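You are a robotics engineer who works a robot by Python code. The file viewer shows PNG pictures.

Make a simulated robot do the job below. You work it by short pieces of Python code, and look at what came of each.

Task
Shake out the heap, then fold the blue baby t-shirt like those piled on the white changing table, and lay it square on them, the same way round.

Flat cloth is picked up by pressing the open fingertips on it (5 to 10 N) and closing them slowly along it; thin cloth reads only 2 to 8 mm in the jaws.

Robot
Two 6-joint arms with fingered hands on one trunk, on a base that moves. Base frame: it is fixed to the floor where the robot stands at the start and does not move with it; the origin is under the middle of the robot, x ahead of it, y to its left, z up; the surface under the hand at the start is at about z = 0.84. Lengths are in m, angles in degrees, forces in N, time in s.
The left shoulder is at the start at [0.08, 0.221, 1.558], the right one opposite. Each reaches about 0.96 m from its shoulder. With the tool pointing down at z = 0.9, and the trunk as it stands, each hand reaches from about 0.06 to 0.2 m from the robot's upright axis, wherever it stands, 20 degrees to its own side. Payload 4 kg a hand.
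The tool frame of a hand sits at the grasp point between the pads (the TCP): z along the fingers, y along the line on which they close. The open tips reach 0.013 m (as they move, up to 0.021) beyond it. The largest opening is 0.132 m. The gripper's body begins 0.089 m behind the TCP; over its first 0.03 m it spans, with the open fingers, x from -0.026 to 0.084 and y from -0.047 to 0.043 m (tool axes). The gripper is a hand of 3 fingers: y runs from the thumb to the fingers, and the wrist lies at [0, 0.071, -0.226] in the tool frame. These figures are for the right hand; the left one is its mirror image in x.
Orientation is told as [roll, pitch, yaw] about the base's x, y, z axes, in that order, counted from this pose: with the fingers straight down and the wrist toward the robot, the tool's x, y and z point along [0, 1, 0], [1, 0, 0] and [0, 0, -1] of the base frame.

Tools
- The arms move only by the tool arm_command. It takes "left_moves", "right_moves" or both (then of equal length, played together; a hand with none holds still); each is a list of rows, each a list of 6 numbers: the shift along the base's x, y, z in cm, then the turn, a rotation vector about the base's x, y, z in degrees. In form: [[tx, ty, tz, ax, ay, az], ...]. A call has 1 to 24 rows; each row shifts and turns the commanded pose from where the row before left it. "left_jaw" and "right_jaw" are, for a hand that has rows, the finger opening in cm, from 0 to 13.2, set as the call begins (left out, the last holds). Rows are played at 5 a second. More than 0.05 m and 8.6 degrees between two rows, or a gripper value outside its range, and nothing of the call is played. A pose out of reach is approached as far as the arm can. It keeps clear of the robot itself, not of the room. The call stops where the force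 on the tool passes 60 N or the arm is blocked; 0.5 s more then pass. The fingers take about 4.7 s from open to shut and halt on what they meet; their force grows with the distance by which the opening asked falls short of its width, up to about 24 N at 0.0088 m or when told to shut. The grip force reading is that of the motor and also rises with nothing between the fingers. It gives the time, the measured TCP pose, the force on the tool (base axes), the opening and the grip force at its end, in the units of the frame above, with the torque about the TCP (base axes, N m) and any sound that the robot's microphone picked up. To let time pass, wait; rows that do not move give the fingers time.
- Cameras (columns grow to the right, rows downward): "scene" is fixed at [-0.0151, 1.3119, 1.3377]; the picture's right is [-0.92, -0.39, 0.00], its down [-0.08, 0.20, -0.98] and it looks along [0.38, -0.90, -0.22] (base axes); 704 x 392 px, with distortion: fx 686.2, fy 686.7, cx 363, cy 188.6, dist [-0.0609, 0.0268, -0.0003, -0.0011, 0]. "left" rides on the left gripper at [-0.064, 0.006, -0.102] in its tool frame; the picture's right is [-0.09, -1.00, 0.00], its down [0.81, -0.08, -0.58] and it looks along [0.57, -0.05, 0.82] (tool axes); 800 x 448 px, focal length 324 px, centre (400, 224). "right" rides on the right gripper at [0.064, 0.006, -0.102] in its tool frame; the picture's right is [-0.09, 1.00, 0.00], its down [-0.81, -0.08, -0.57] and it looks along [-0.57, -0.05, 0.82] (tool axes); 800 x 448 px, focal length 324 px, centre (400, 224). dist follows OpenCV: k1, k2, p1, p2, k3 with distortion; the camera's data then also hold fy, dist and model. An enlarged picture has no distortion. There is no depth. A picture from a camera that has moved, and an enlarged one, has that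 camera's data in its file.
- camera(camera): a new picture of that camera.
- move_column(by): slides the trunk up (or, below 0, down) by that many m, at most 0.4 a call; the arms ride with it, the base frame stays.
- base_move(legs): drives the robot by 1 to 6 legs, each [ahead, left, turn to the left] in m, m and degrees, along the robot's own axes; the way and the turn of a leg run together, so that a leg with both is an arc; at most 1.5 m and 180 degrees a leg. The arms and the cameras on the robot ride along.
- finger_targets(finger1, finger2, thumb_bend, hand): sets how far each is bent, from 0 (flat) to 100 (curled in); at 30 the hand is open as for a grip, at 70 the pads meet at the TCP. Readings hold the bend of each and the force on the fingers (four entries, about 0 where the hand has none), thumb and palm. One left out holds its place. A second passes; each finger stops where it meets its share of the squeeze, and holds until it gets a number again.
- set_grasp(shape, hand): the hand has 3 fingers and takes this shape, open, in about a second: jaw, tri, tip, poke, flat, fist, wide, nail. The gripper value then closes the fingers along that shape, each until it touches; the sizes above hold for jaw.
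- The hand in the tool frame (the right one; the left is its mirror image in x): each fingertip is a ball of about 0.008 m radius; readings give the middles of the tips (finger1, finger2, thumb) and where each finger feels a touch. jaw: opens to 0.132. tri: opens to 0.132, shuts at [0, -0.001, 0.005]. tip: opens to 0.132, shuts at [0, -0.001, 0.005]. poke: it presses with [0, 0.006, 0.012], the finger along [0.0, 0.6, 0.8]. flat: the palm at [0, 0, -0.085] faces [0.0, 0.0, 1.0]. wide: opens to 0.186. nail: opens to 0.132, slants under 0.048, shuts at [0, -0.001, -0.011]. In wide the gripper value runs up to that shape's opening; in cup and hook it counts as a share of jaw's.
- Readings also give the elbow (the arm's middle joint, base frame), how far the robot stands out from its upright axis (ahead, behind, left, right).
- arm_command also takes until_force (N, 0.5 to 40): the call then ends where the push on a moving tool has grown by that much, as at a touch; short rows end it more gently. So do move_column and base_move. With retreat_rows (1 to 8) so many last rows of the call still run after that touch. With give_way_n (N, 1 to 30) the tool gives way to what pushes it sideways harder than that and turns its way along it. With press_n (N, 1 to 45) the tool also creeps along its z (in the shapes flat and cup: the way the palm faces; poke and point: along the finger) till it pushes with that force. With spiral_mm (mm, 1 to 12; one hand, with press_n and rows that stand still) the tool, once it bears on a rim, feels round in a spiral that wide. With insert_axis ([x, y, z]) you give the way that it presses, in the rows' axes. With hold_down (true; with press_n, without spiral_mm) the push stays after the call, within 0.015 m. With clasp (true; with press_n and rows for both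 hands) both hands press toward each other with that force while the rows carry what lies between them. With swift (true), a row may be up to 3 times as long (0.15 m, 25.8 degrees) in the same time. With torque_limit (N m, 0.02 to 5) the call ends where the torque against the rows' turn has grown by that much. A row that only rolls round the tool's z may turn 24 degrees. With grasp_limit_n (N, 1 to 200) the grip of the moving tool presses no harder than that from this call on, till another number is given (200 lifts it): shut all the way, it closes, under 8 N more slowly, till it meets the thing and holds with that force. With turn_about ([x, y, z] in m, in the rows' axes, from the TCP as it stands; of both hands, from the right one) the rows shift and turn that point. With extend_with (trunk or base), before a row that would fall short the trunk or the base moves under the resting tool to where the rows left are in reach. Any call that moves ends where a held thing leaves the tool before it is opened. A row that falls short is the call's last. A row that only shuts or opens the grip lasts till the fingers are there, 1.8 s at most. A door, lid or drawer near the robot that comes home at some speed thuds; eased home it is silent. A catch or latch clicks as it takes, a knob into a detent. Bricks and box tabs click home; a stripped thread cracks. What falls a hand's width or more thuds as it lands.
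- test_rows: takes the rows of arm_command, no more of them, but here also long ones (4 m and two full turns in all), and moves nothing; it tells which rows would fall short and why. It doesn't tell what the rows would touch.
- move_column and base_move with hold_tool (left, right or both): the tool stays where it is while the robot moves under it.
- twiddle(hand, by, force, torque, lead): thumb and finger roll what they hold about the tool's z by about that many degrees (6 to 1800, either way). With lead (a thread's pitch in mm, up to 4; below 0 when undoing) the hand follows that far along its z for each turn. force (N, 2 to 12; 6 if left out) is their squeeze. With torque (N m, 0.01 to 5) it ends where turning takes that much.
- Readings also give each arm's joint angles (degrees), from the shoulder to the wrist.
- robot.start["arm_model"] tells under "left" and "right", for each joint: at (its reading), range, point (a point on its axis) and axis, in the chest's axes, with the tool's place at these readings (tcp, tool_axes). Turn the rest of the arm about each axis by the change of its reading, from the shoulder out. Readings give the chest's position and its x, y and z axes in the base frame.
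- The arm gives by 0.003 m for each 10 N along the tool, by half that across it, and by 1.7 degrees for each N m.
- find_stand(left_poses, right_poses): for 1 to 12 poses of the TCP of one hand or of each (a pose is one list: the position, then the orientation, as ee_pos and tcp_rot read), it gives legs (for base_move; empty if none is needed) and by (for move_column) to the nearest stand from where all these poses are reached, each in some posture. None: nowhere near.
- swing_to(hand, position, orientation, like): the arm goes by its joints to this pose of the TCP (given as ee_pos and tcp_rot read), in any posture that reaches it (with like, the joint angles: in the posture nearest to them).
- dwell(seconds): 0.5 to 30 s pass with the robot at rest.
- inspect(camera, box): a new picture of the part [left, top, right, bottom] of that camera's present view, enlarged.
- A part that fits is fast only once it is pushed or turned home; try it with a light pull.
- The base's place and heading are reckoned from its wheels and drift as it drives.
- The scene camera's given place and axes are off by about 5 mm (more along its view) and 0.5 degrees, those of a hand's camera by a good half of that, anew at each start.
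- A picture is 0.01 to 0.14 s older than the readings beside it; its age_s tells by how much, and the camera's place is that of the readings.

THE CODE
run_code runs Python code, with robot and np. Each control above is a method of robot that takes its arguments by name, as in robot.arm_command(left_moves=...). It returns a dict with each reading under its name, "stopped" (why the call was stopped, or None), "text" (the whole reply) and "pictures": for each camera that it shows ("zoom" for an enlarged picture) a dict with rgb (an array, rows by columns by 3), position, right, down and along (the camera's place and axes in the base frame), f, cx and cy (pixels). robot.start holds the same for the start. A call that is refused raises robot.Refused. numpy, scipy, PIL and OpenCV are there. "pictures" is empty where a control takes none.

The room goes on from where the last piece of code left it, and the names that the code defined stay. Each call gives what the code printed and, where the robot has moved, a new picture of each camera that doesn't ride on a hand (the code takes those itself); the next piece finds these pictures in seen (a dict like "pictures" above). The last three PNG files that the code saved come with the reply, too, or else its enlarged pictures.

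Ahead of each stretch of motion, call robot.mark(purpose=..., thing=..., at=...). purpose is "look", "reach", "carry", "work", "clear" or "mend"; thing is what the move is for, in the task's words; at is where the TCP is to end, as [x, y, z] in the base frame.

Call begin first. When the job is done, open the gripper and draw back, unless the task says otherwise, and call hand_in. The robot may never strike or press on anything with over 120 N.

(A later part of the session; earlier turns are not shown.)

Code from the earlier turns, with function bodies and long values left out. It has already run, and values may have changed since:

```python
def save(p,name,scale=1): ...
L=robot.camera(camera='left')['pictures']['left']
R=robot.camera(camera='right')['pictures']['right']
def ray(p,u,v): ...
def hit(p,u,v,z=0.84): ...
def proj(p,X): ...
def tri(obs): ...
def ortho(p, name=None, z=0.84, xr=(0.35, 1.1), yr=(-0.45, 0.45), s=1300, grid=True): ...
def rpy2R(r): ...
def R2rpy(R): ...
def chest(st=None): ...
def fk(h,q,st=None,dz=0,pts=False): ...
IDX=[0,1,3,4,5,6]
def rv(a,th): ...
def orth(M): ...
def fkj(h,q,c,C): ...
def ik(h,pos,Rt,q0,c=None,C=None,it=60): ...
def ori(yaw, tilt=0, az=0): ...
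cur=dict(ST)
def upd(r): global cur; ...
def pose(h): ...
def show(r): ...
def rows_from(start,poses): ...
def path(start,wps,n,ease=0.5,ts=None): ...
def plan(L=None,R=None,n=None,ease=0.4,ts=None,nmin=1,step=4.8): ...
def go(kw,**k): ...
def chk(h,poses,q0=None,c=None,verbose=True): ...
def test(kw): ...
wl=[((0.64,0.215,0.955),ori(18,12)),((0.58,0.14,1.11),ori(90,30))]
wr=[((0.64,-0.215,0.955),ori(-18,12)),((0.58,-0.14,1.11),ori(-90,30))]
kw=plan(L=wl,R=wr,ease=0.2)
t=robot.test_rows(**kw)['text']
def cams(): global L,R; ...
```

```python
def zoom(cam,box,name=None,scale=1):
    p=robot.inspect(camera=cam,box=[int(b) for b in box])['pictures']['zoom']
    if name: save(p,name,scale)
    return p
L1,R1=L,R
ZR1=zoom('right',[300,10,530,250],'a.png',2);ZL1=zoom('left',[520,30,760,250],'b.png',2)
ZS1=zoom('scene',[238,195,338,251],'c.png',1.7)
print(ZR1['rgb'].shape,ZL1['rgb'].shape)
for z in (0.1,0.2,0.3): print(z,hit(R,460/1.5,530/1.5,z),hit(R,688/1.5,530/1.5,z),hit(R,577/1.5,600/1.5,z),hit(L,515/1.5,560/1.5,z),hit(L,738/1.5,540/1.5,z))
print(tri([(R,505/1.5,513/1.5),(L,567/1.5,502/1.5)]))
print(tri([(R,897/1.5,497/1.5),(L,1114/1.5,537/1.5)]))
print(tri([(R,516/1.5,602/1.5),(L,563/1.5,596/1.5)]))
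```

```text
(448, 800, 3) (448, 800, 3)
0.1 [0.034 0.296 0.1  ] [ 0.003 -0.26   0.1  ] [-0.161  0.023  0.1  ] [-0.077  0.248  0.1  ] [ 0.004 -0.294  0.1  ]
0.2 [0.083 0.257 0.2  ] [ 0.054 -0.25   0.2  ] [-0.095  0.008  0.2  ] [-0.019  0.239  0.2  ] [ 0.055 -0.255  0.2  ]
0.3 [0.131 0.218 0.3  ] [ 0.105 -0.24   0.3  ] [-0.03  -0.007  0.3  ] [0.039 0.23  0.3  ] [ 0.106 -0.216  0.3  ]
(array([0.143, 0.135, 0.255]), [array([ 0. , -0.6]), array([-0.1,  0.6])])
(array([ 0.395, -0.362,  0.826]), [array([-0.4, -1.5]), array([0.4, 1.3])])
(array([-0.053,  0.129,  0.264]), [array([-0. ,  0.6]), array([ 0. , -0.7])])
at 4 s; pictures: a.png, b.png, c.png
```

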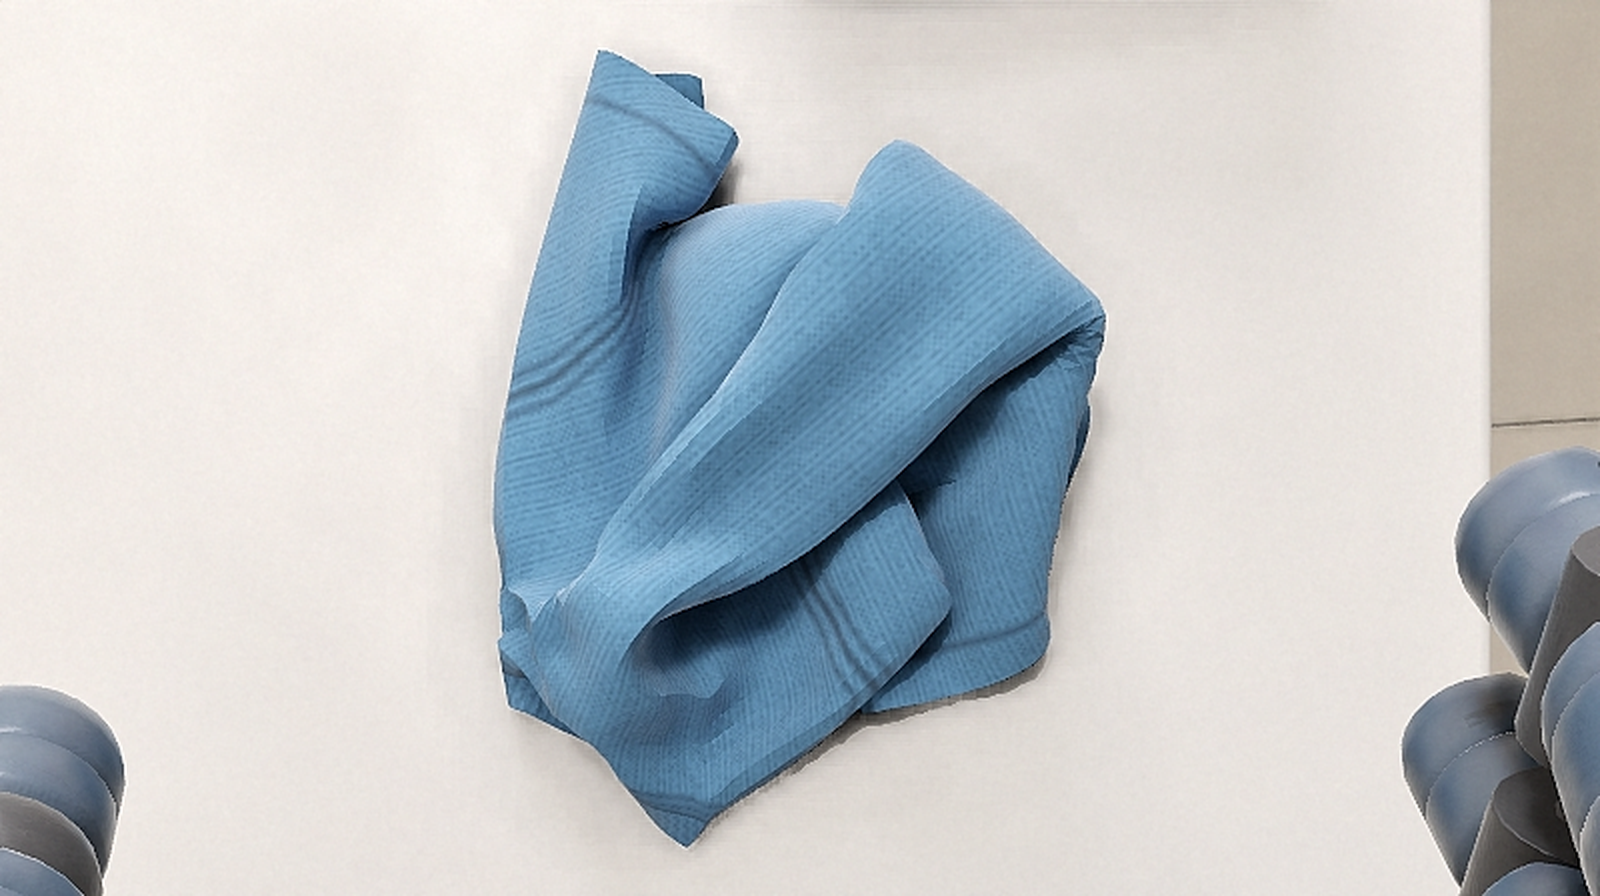

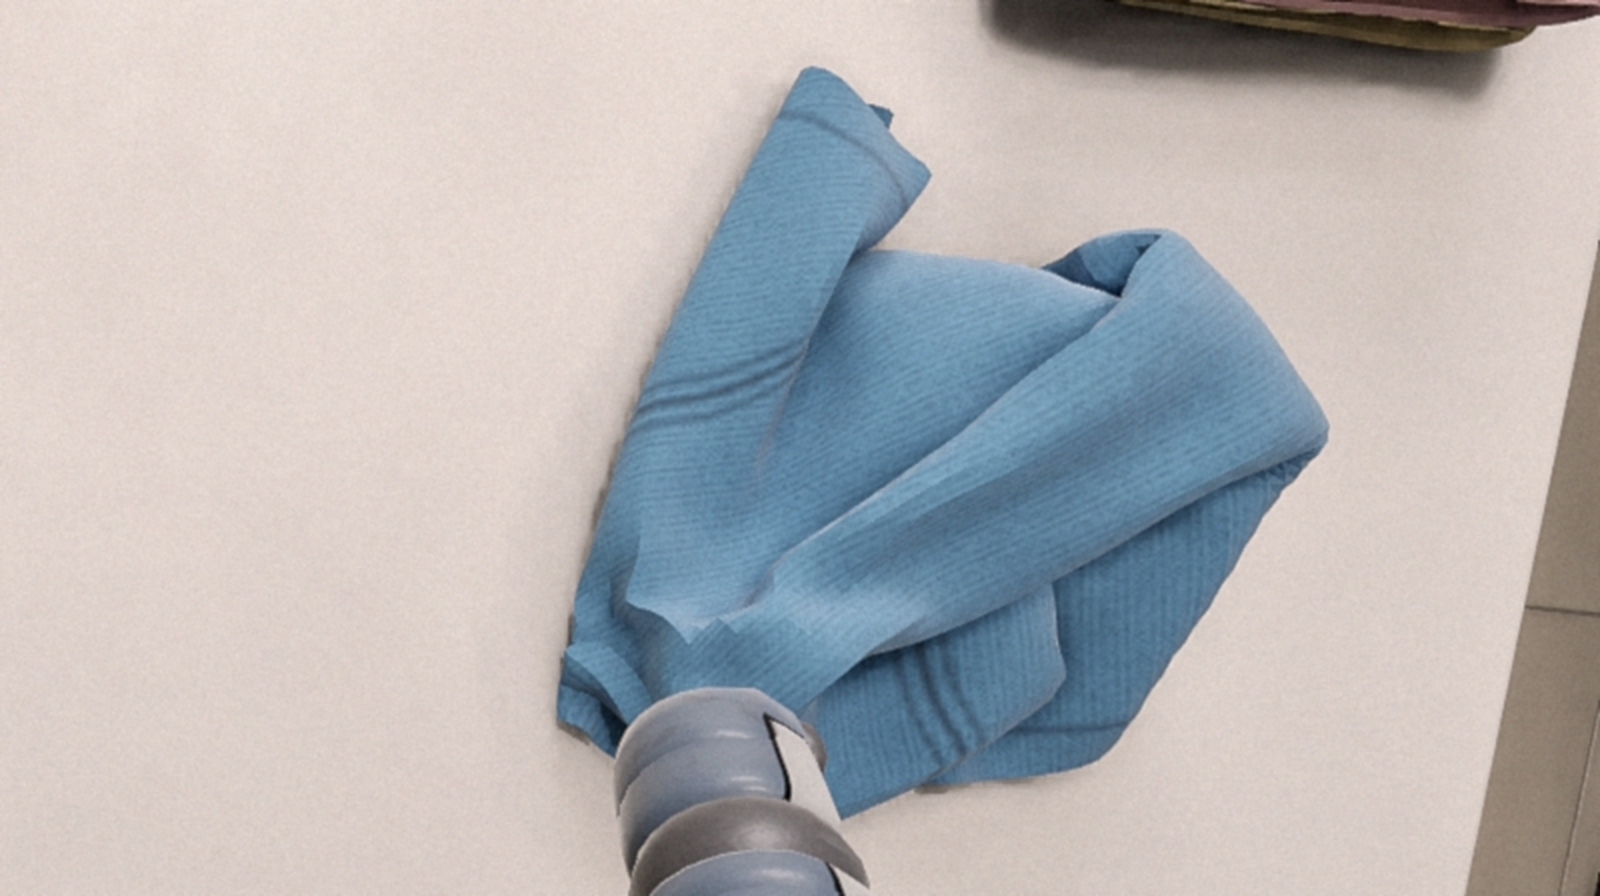

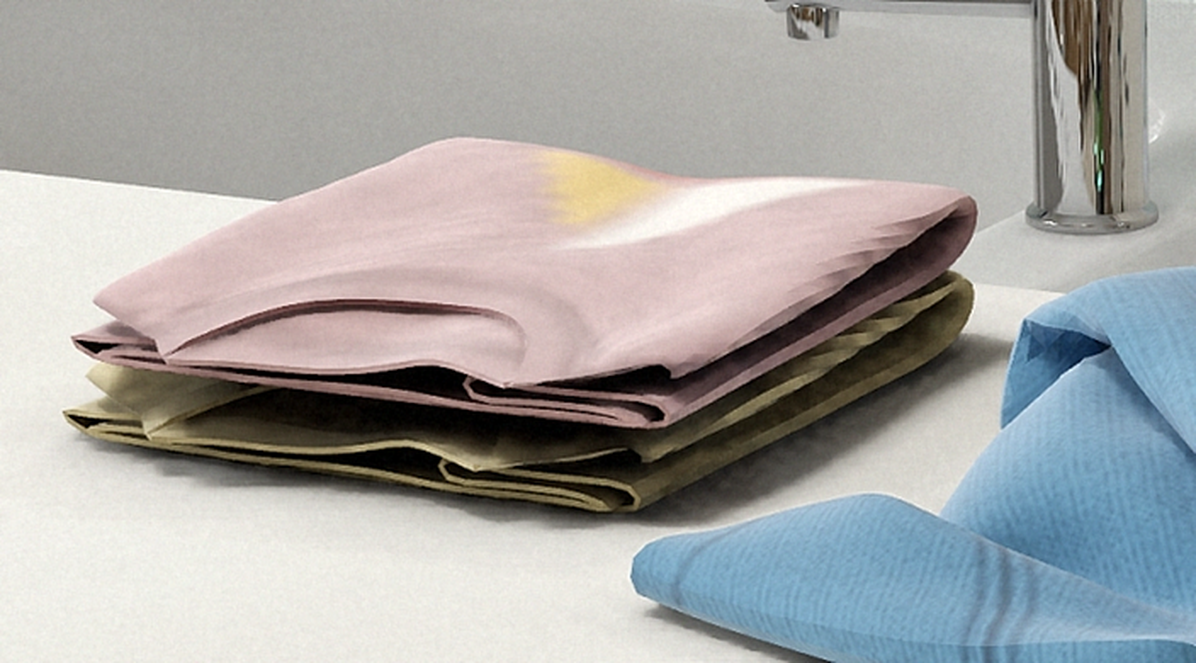

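```python
ZS2=zoom('scene',[241,215,301,241],'a.png',2.3)
ZS3=zoom('scene',[280,200,390,266],'b.png',2.3)
ZL2=zoom('left',[630,0,800,70],'c.png',2)
print(ZS2['f'],ZS2['rgb'].shape,ZS3['rgb'].shape,ZL2['rgb'].shape)
```

```text
8022.1 (390, 704, 3) (390, 704, 3) (448, 800, 3)
at 4 s; pictures: a.png, b.png, c.png
```

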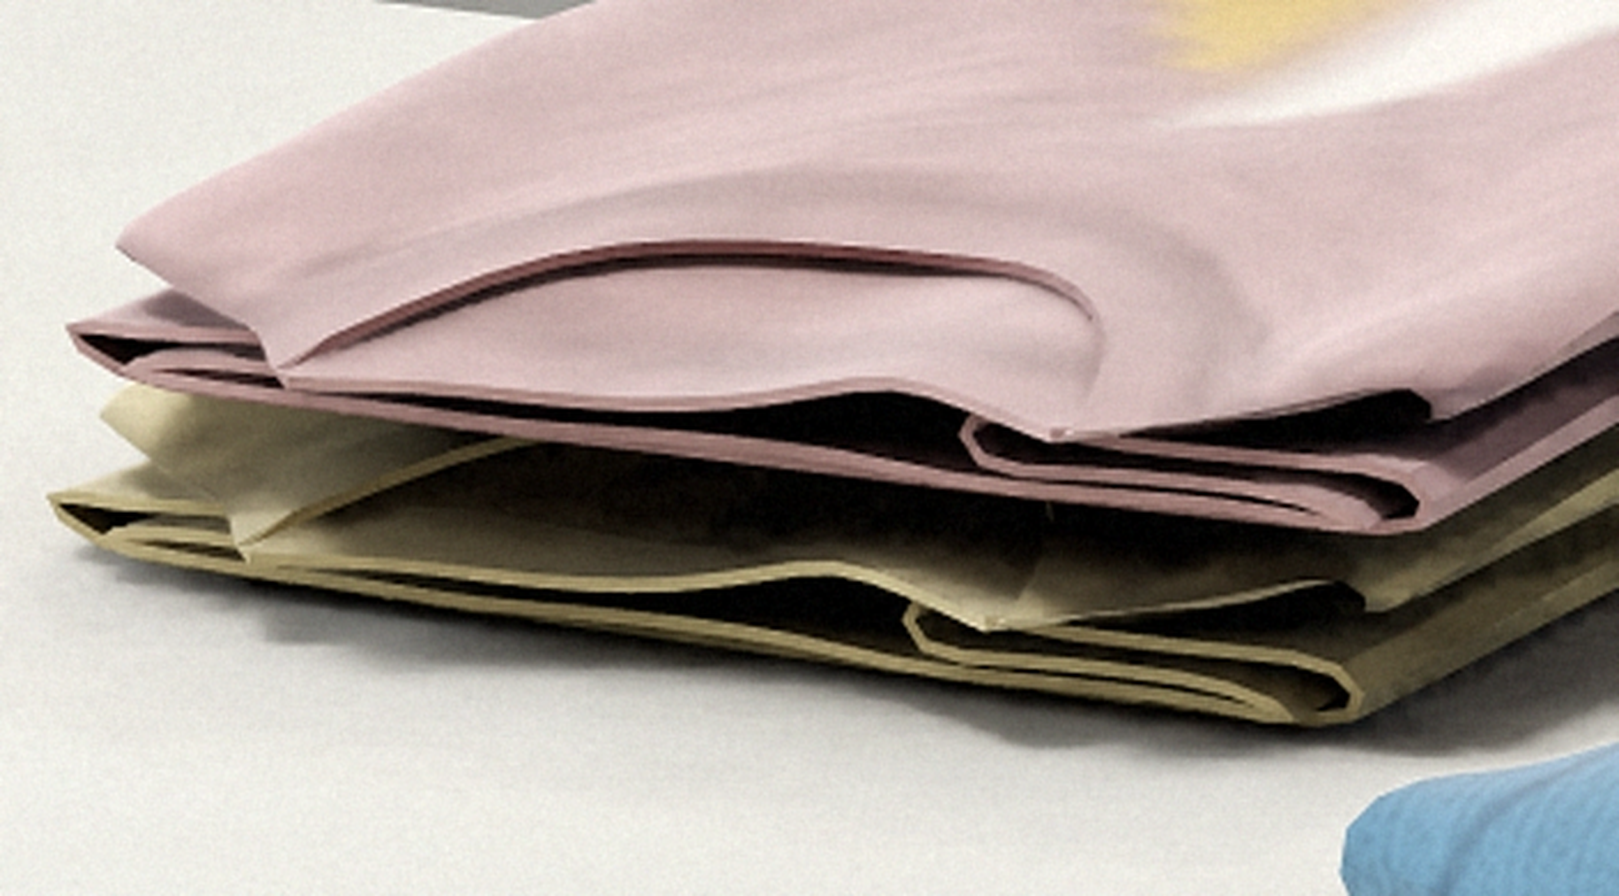

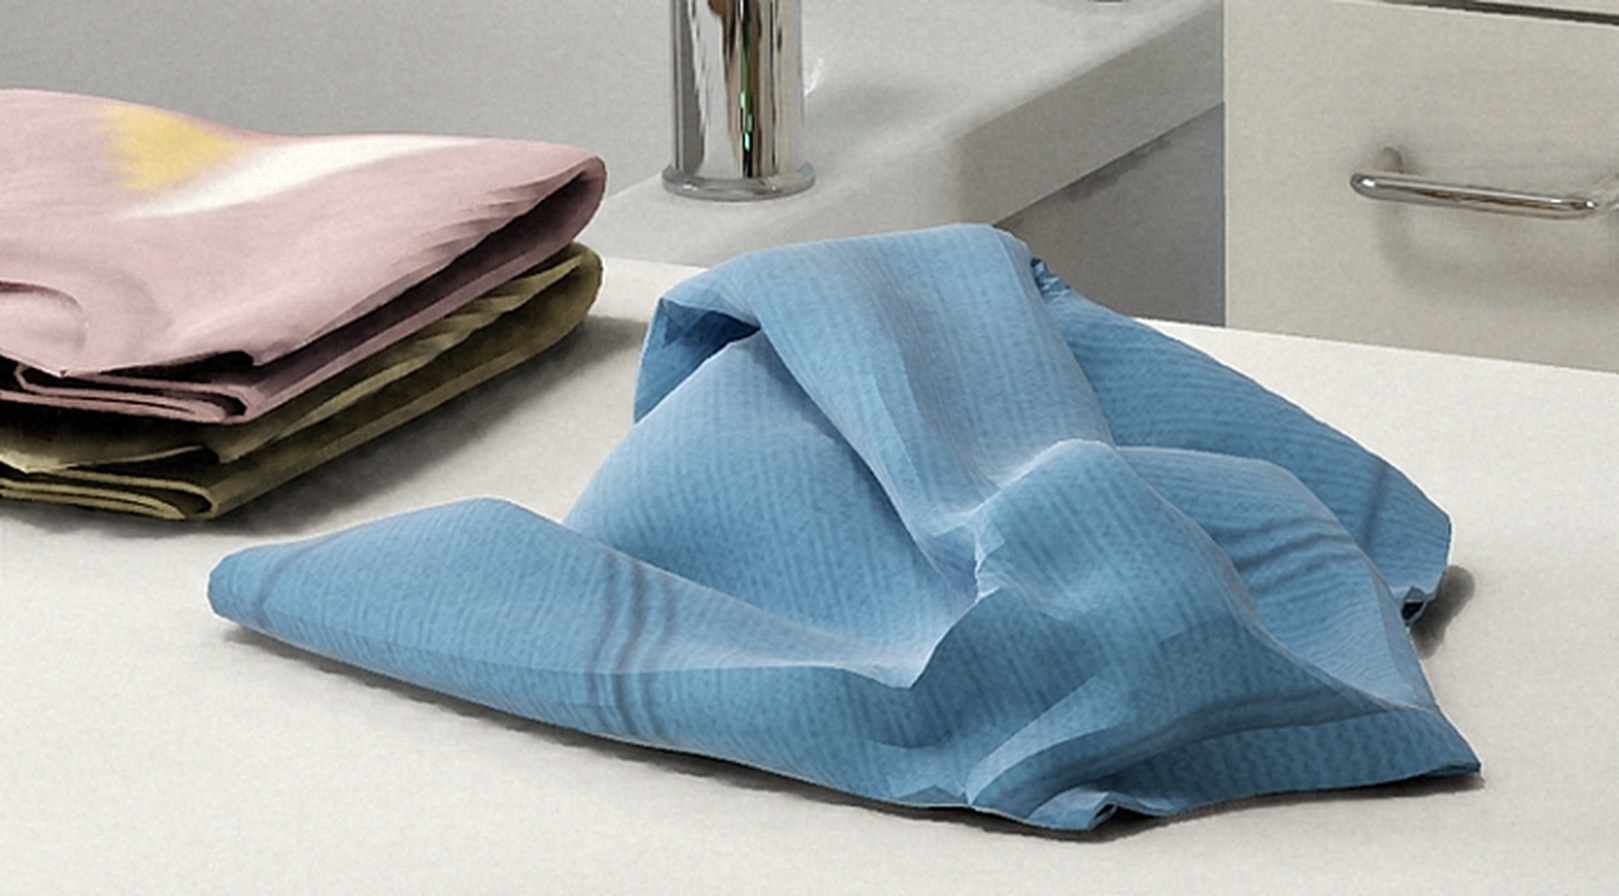

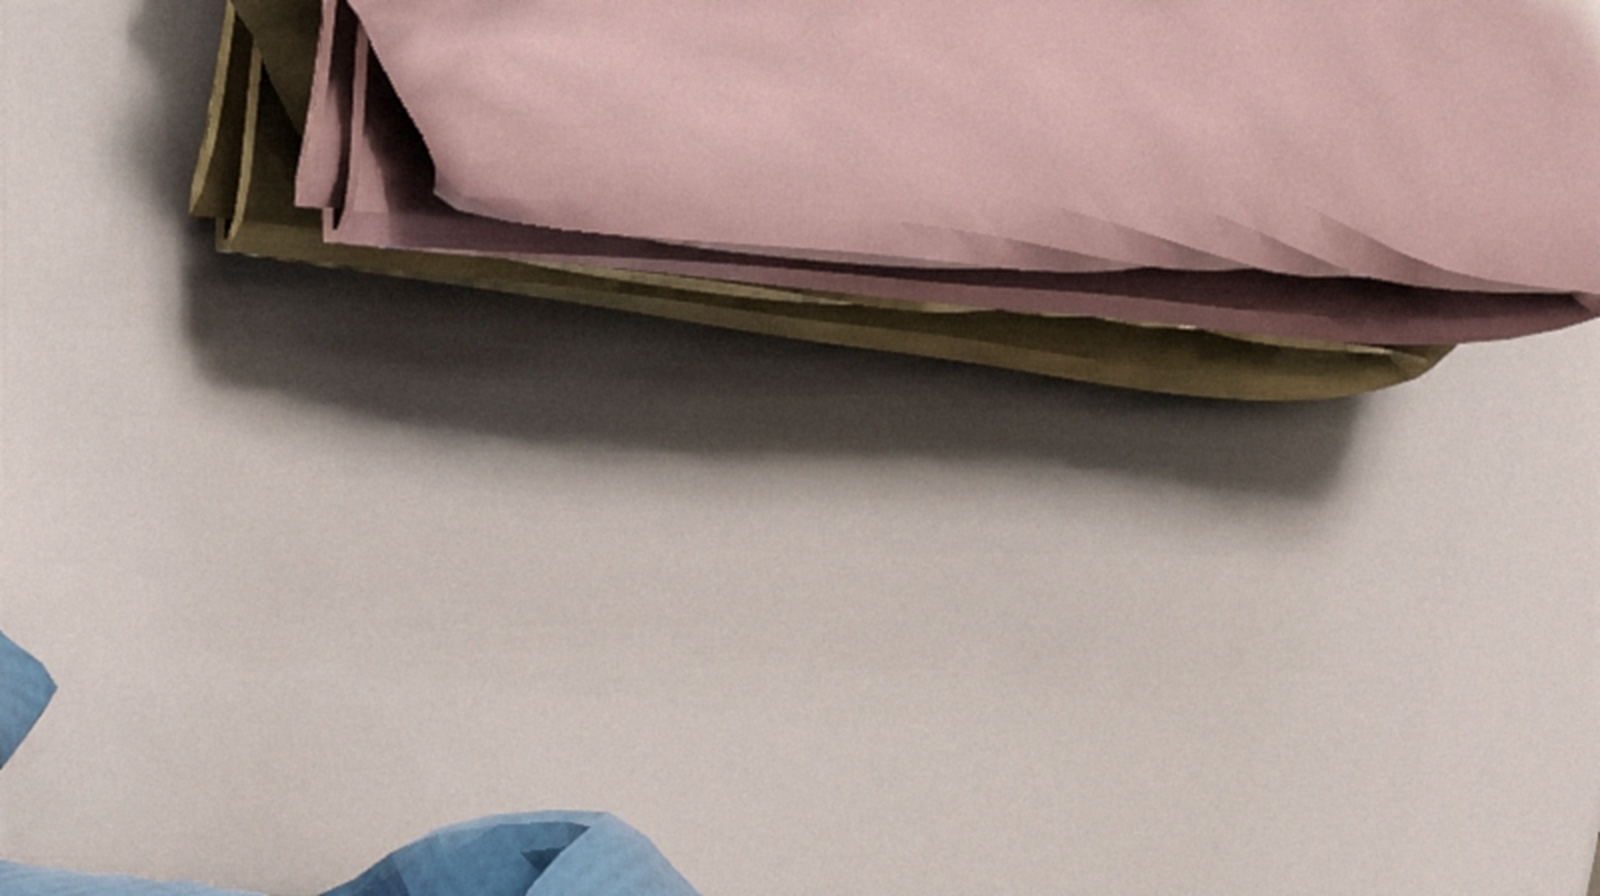

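```python
robot.mark(purpose='reach',thing='heap (blue baby t-shirt)',at=[0.68,-0.14,1.11])
r=show(robot.base_move(legs=[[0.10,0,0]]))
print(r['robot x, y, heading'],r['chest position'],r['stands out'])
cams();L2,R2=L,R
save(R,'r.png',1.5)
ZR2=zoom('right',[300,90,530,330],'a.png',2);ZL2b=zoom('left',[520,0,800,157],'b.png',2)
```

```text
t 6.2 stopped None
left [0.675 0.14  1.112] [-30.1, 0.0, 89.9] F [0.2, -0.5, -0.9] gap 0.1319 grip 0.0 ff [0.0, 0.1, 0.1, 0.0, 0.0, 0.0] q [-1.5, 3.4, 0.0, 113.7, 39.3, -86.8, 89.0]
right [ 0.674 -0.14   1.113] [30.3, 0.0, -90.0] F [-0.6, -1.1, -1.4] gap 0.1319 grip 0.0 ff [0.1, 0.0, 0.0, 0.0, 0.1, 0.0] q [-1.5, 3.2, 0.0, 113.8, 39.3, -86.6, 88.9]
[0.098, 0.0013, -0.1] [0.1002, 0.0002, 1.5583] [0.6, 0.29, 0.29, 0.29]
at 6 s; pictures: scene, r.png, a.png, b.png
```

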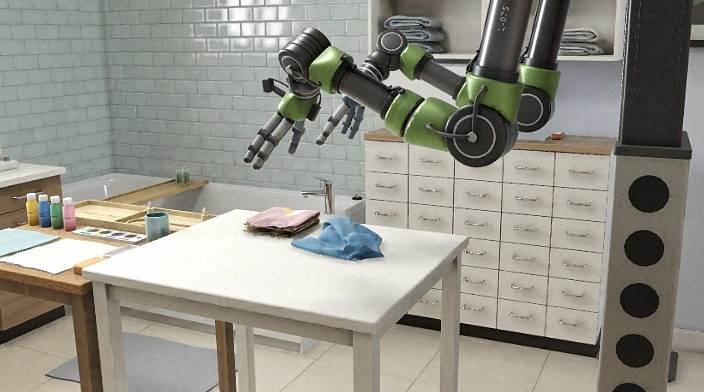

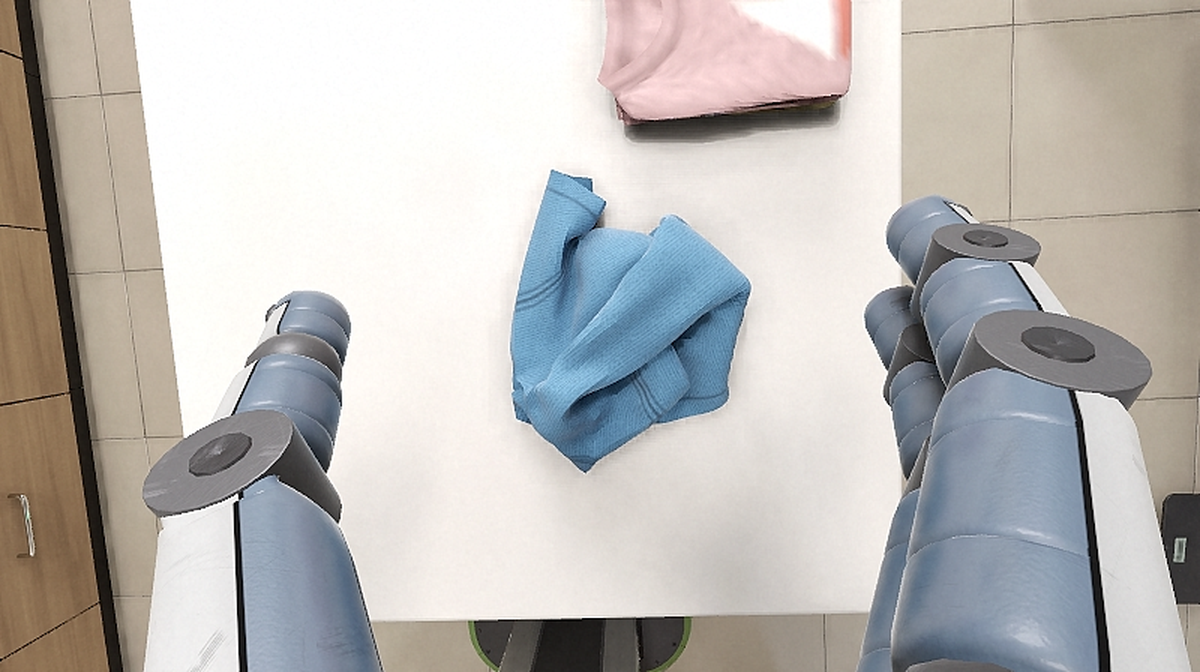

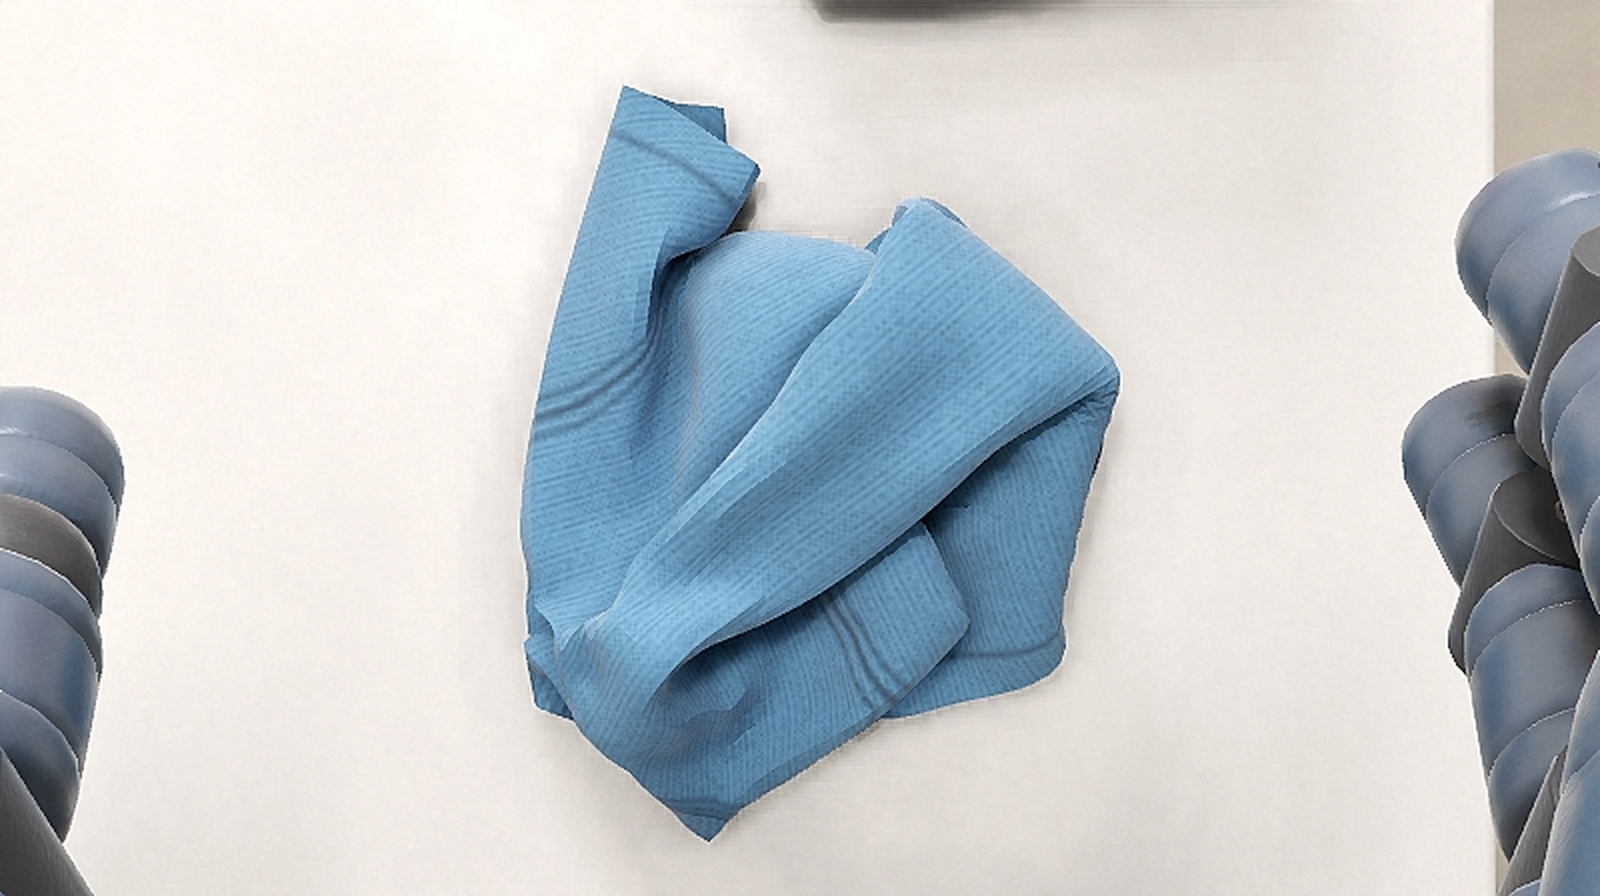

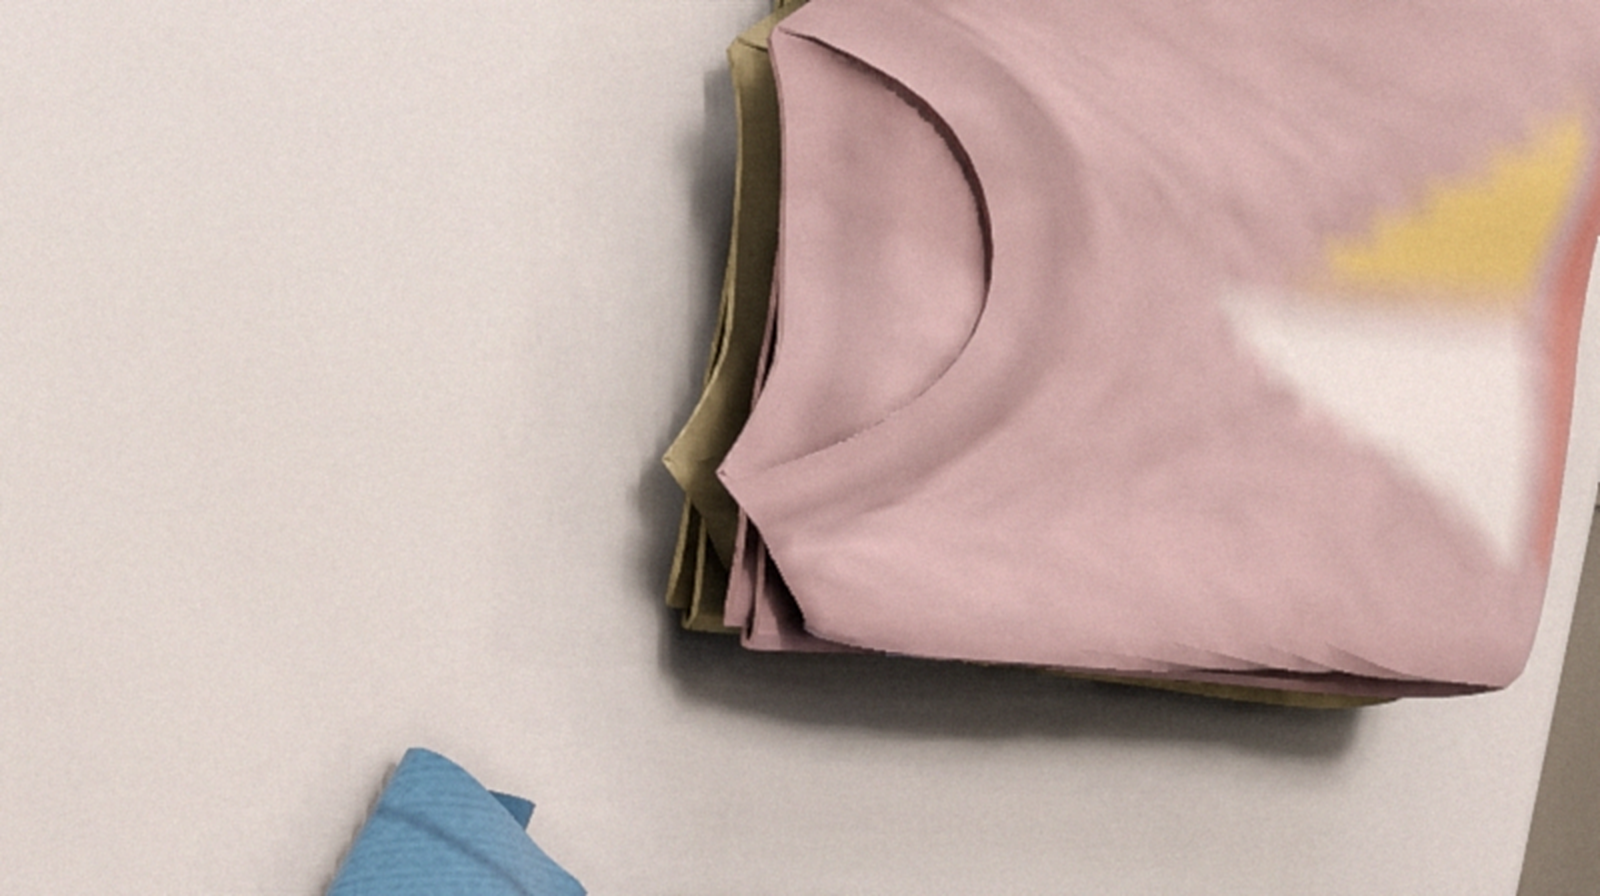

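```python
def T(*obs):
    X,e=tri([(p,u/s,v/s) for p,s,u,v in obs]);return X,[tuple(x) for x in e]
pts={'neckB':[(ZR1,2,688,848),(ZR2,2,708,841),(ZS3,2.3,1479,767)],
'neckA':[(ZR1,2,508,706),(ZR2,2,535,706),(ZL1,2,558,720),(ZS3,2.3,1095,828)],
'cuffA':[(ZR1,2,600,50),(ZR2,2,625,86),(ZL1,2,812,67),(ZL2b,2,412,748),(ZS3,2.3,215,570)],
'seamA':[(ZR1,2,510,398),(ZR2,2,535,422),(ZL1,2,637,410),(ZS3,2.3,625,715)],
'seamB':[(ZR1,2,868,693),(ZR2,2,890,698),(ZL1,2,958,762)],
'seamBin':[(ZR1,2,812,580),(ZR2,2,828,608),(ZL1,2,922,655)],
'hem':[(ZR1,2,1042,660),(ZR2,2,1060,668),(ZL1,2,1100,760)],
'peak':[(ZR1,2,1103,310),(ZR2,2,1118,372),(ZL1,2,1327,432)],
'p_neckN':[(ZL2b,2,722,473),(ZS2,2.3,1055,435),(R2,1.5,598,78)],
'p_neckF':[(ZL2b,2,775,32),(ZS2,2.3,280,372)],
'p_hemN':[(ZL2b,2,745,648),(ZS2,2.3,1420,525),(ZL2,2,325,242)],
'p_foldN':[(ZL2b,2,1515,680),(ZS3,2.3,603,165),(R2,1.5,848,93)]}
for k,o in pts.items():
    X,e=T(*o);X2=T(*[a for a in o if a[0] is not ZS2 and a[0] is not ZS3])[0] if sum(a[0] is not ZS2 and a[0] is not ZS3 for a in o)>1 else None
    print(k,X,'hand only',X2,np.array(e).tolist())
for z in (0.85,0.86): print(hit(ZS2,68/2.3,328/2.3,z),hit(ZS2,1420/2.3,525/2.3,z),hit(ZS2,965/2.3,430/2.3,z+0.006))
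ortho(ZR2,'a.png',z=0.84,xr=(0.5,0.82),yr=(-0.3,0.02),s=3000);
```

```text
neckB [ 0.533 -0.105  0.839] hand only [ 0.534 -0.105  0.844] [[-1.3, 1.0], [1.4, -1.0], [-0.3, -0.1]]
neckA [ 0.582 -0.051  0.839] hand only [ 0.583 -0.05   0.84 ] [[0.2, 3.5], [1.3, -0.4], [-0.1, -1.4], [-3.9, -0.5]]
cuffA [ 0.776 -0.099  0.846] hand only [ 0.777 -0.099  0.844] [[-1.0, 7.8], [1.0, 3.6], [1.3, -4.9], [8.2, -4.9], [-4.5, 1.8]]
seamA [ 0.676 -0.061  0.844] hand only [ 0.677 -0.061  0.845] [[-0.2, 7.5], [2.4, 0.0], [1.5, -4.1], [-6.3, -1.2]]
seamB [ 0.579 -0.167  0.852] hand only [ 0.579 -0.167  0.852] [[0.1, 0.1], [0.4, 1.0], [-0.4, -1.3]]
seamBin [ 0.612 -0.151  0.854] hand only [ 0.612 -0.151  0.854] [[-2.1, 6.2], [1.9, -1.7], [2.0, -4.5]]
hem [ 0.584 -0.223  0.84 ] hand only [ 0.584 -0.223  0.84 ] [[-0.2, 2.7], [-0.1, -1.0], [1.0, -1.7]]
peak [ 0.678 -0.237  0.878] hand only [ 0.678 -0.237  0.878] [[-1.3, 4.4], [0.6, -1.6], [2.3, -2.4]]
p_neckN [ 0.83  -0.14   0.867] hand only [ 0.831 -0.14   0.866] [[4.9, -7.1], [-6.7, 0.1], [0.4, 4.0]]
p_neckF [ 0.912 -0.139  0.864] hand only None [[-0.3, -0.6], [0.8, 0.6]]
p_hemN [ 0.798 -0.156  0.857] hand only [ 0.798 -0.157  0.856] [[-0.3, -0.7], [3.8, 0.5], [-0.7, -2.4]]
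p_foldN [ 0.805 -0.315  0.867] hand only [ 0.806 -0.317  0.863] [[7.7, -3.7], [-1.5, 2.1], [-0.8, 2.0]]
[ 0.968 -0.188  0.85 ] [ 0.811 -0.178  0.85 ] [ 0.857 -0.172  0.856]
[ 0.948 -0.157  0.86 ] [ 0.794 -0.148  0.86 ] [ 0.839 -0.141  0.866]
at 6 s; pictures: a.png
```

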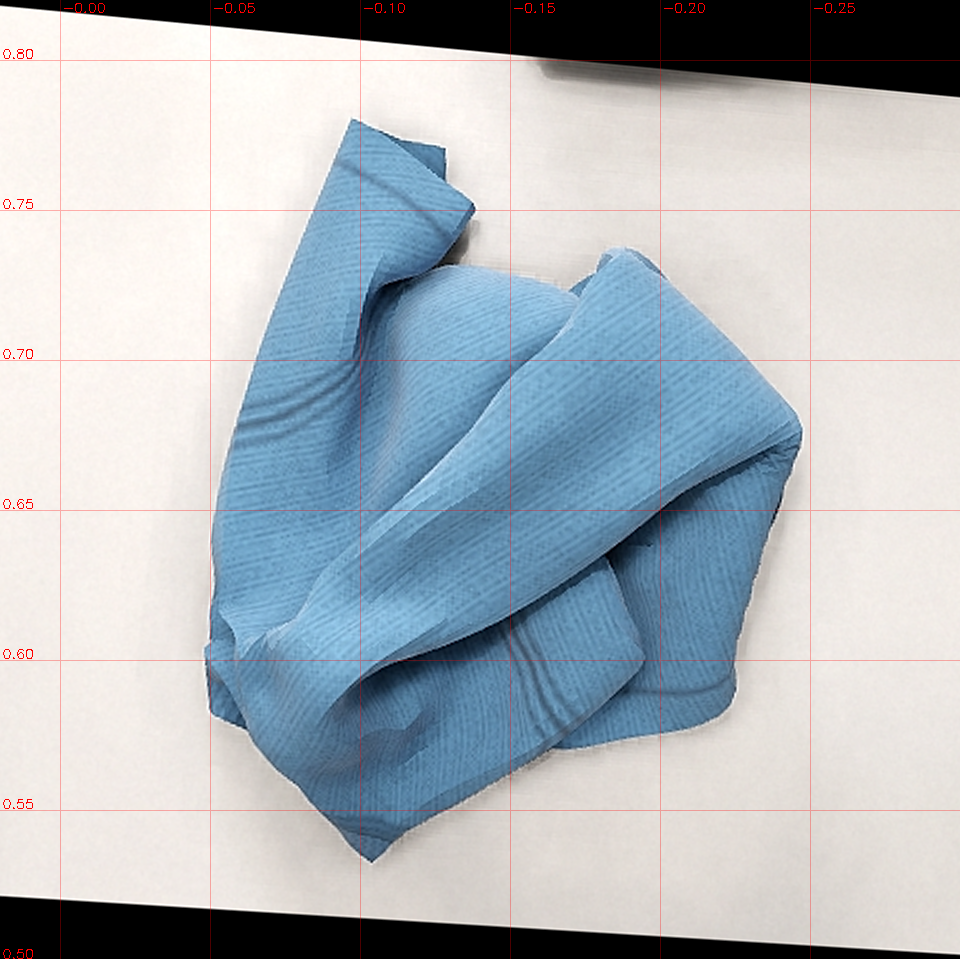

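```python
wl=[((0.678,-0.03,0.97),ori(80,10)),((0.675,-0.066,0.885),ori(75,0))]
wr=[((0.61,-0.22,1.07),ori(-115,20)),((0.56,-0.23,1.04),ori(-135,10))]
kw=plan(L=wl,R=wr,ease=0.5,nmin=14)
t=robot.test_rows(**kw)['text'];print(len(kw['left_moves']),t[:300])
o=chk('left',path(pose('left'),wl,6));o=chk('right',path(pose('right'),wr,6))
o=chk('left',[((0.675,-0.066,0.85),ori(75,0))])
```

```text
14 every row is in reach
left fingertips at the last pose, as now bent (base frame): [[0.708, 0.002, 0.879], [0.685, 0.009, 0.879], [0.658, -0.138, 0.88]]
right fingertips at the last pose, as now bent (base frame): [[0.52, -0.291, 1.026], [0.504, -0.274, 1.024], [0.616, -0.177, 1.044]]
left
[[ -6.5   5.9 108.3  37.4 -85.6  91.8   0. ]
 [-12.4   9.3 100.1  35.8 -83.7  94.6   0. ]
 [-17.5  14.1  87.5  35.5 -80.9  95.5   0. ]
 [-20.9  20.3  71.3  36.8 -77.2  93.7   0. ]
 [-22.3  28.6  50.4  40.2 -72.8  87.8   0. ]
 [-22.9  41.7  20.1  45.2 -64.   76.5   0. ]]
right
[[  1.9   1.5 114.   40.6 -85.8  91.2   0. ]
 [  6.6  -1.4 115.3  42.  -84.8  95.2   0. ]
 [ 10.4  -4.6 116.4  42.6 -82.6 101.    0. ]
 [ 11.3  -7.5 117.7  40.2 -79.6 109.3   0. ]
 [ 11.4  -9.7 118.5  37.4 -77.2 116.9   0. ]
 [ 11.3 -11.1 119.   35.2 -75.8 122.3   0. ]]
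left
[[-23.2  41.   16.   47.6 -57.8  71.4   1.6]]
at 6 s; pictures: scene
```

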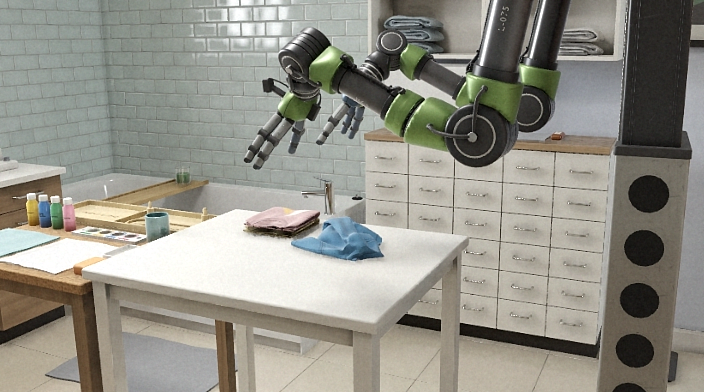

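```python
robot.mark(purpose='reach',thing='blue baby t-shirt, far shoulder',at=[0.675,-0.066,0.855])
r=show(robot.move_column(by=-0.10))
wl=[((0.678,0.02,0.97),ori(82,14)),((0.675,-0.066,0.885),ori(75,0))]
wr=[((0.61,-0.22,1.01),ori(-115,20)),((0.55,-0.24,1.0),ori(-135,10))]
kw=plan(L=wl,R=wr,ease=0.5,nmin=16)
t=robot.test_rows(**kw)['text'];print(len(kw['left_moves']),t[:300])
if 'short' not in t:
    r=go(kw,left_jaw=3.6,right_jaw=3.6)
    print(r['left_fingertips'],r['left_bend'],r['chest position'])
    cams();save(L,'l.png',1.5);save(R,'r.png',1.5)
    zoom('scene',[270,170,420,280],'z.png',1.5)
```

```text
t 7.9 stopped None
left [0.678 0.14  1.012] [-30.0, 0.0, 89.9] F [-0.4, -0.2, -1.0] gap 0.1319 grip 0.1 ff [0.0, 0.1, 0.0, 0.0, 0.1, 0.1] q [-1.5, 3.4, 0.0, 113.7, 39.3, -86.8, 89.0]
right [ 0.677 -0.141  1.012] [30.2, 0.0, -90.0] F [-1.5, -0.6, -0.6] gap 0.1319 grip 0.0 ff [0.1, 0.1, 0.1, 0.1, 0.0, 0.0] q [-1.5, 3.2, 0.0, 113.9, 39.3, -86.7, 88.9]
16 every row is in reach
left fingertips at the last pose, as now bent (base frame): [[0.705, 0.002, 0.879], [0.682, 0.009, 0.879], [0.655, -0.138, 0.88]]
right fingertips at the last pose, as now bent (base frame): [[0.508, -0.3, 0.987], [0.491, -0.283, 0.984], [0.603, -0.186, 1.004]]
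t 12.4 stopped None
left [ 0.675 -0.066  0.884] [0.1, 0.0, 74.9] F [0.3, 0.5, 0.2] gap 0.0357 grip 0.0 ff [0.0, 0.0, 0.0, 0.1, 0.0, 0.1] q [-23.1, 28.7, 0.0, 61.3, 39.7, -84.8, 96.2]
right [ 0.55  -0.24   0.999] [7.0, 6.9, -134.5] F [0.0, -0.1, -0.9] gap 0.0347 grip 0.0 ff [0.1, 0.0, 0.0, 0.0, 0.0, 0.0] q [13.7, -10.4, 0.0, 129.0, 35.5, -85.6, 126.6]
[[-0.0122, 0.0262, 0.0055], [0.0108, 0.0264, 0.005], [0.0, -0.0273, 0.0042]] [59.0, 59.0, 59.0] [0.103, -0.0009, 1.4589]
at 12 s; pictures: scene, l.png, r.png, z.png
```

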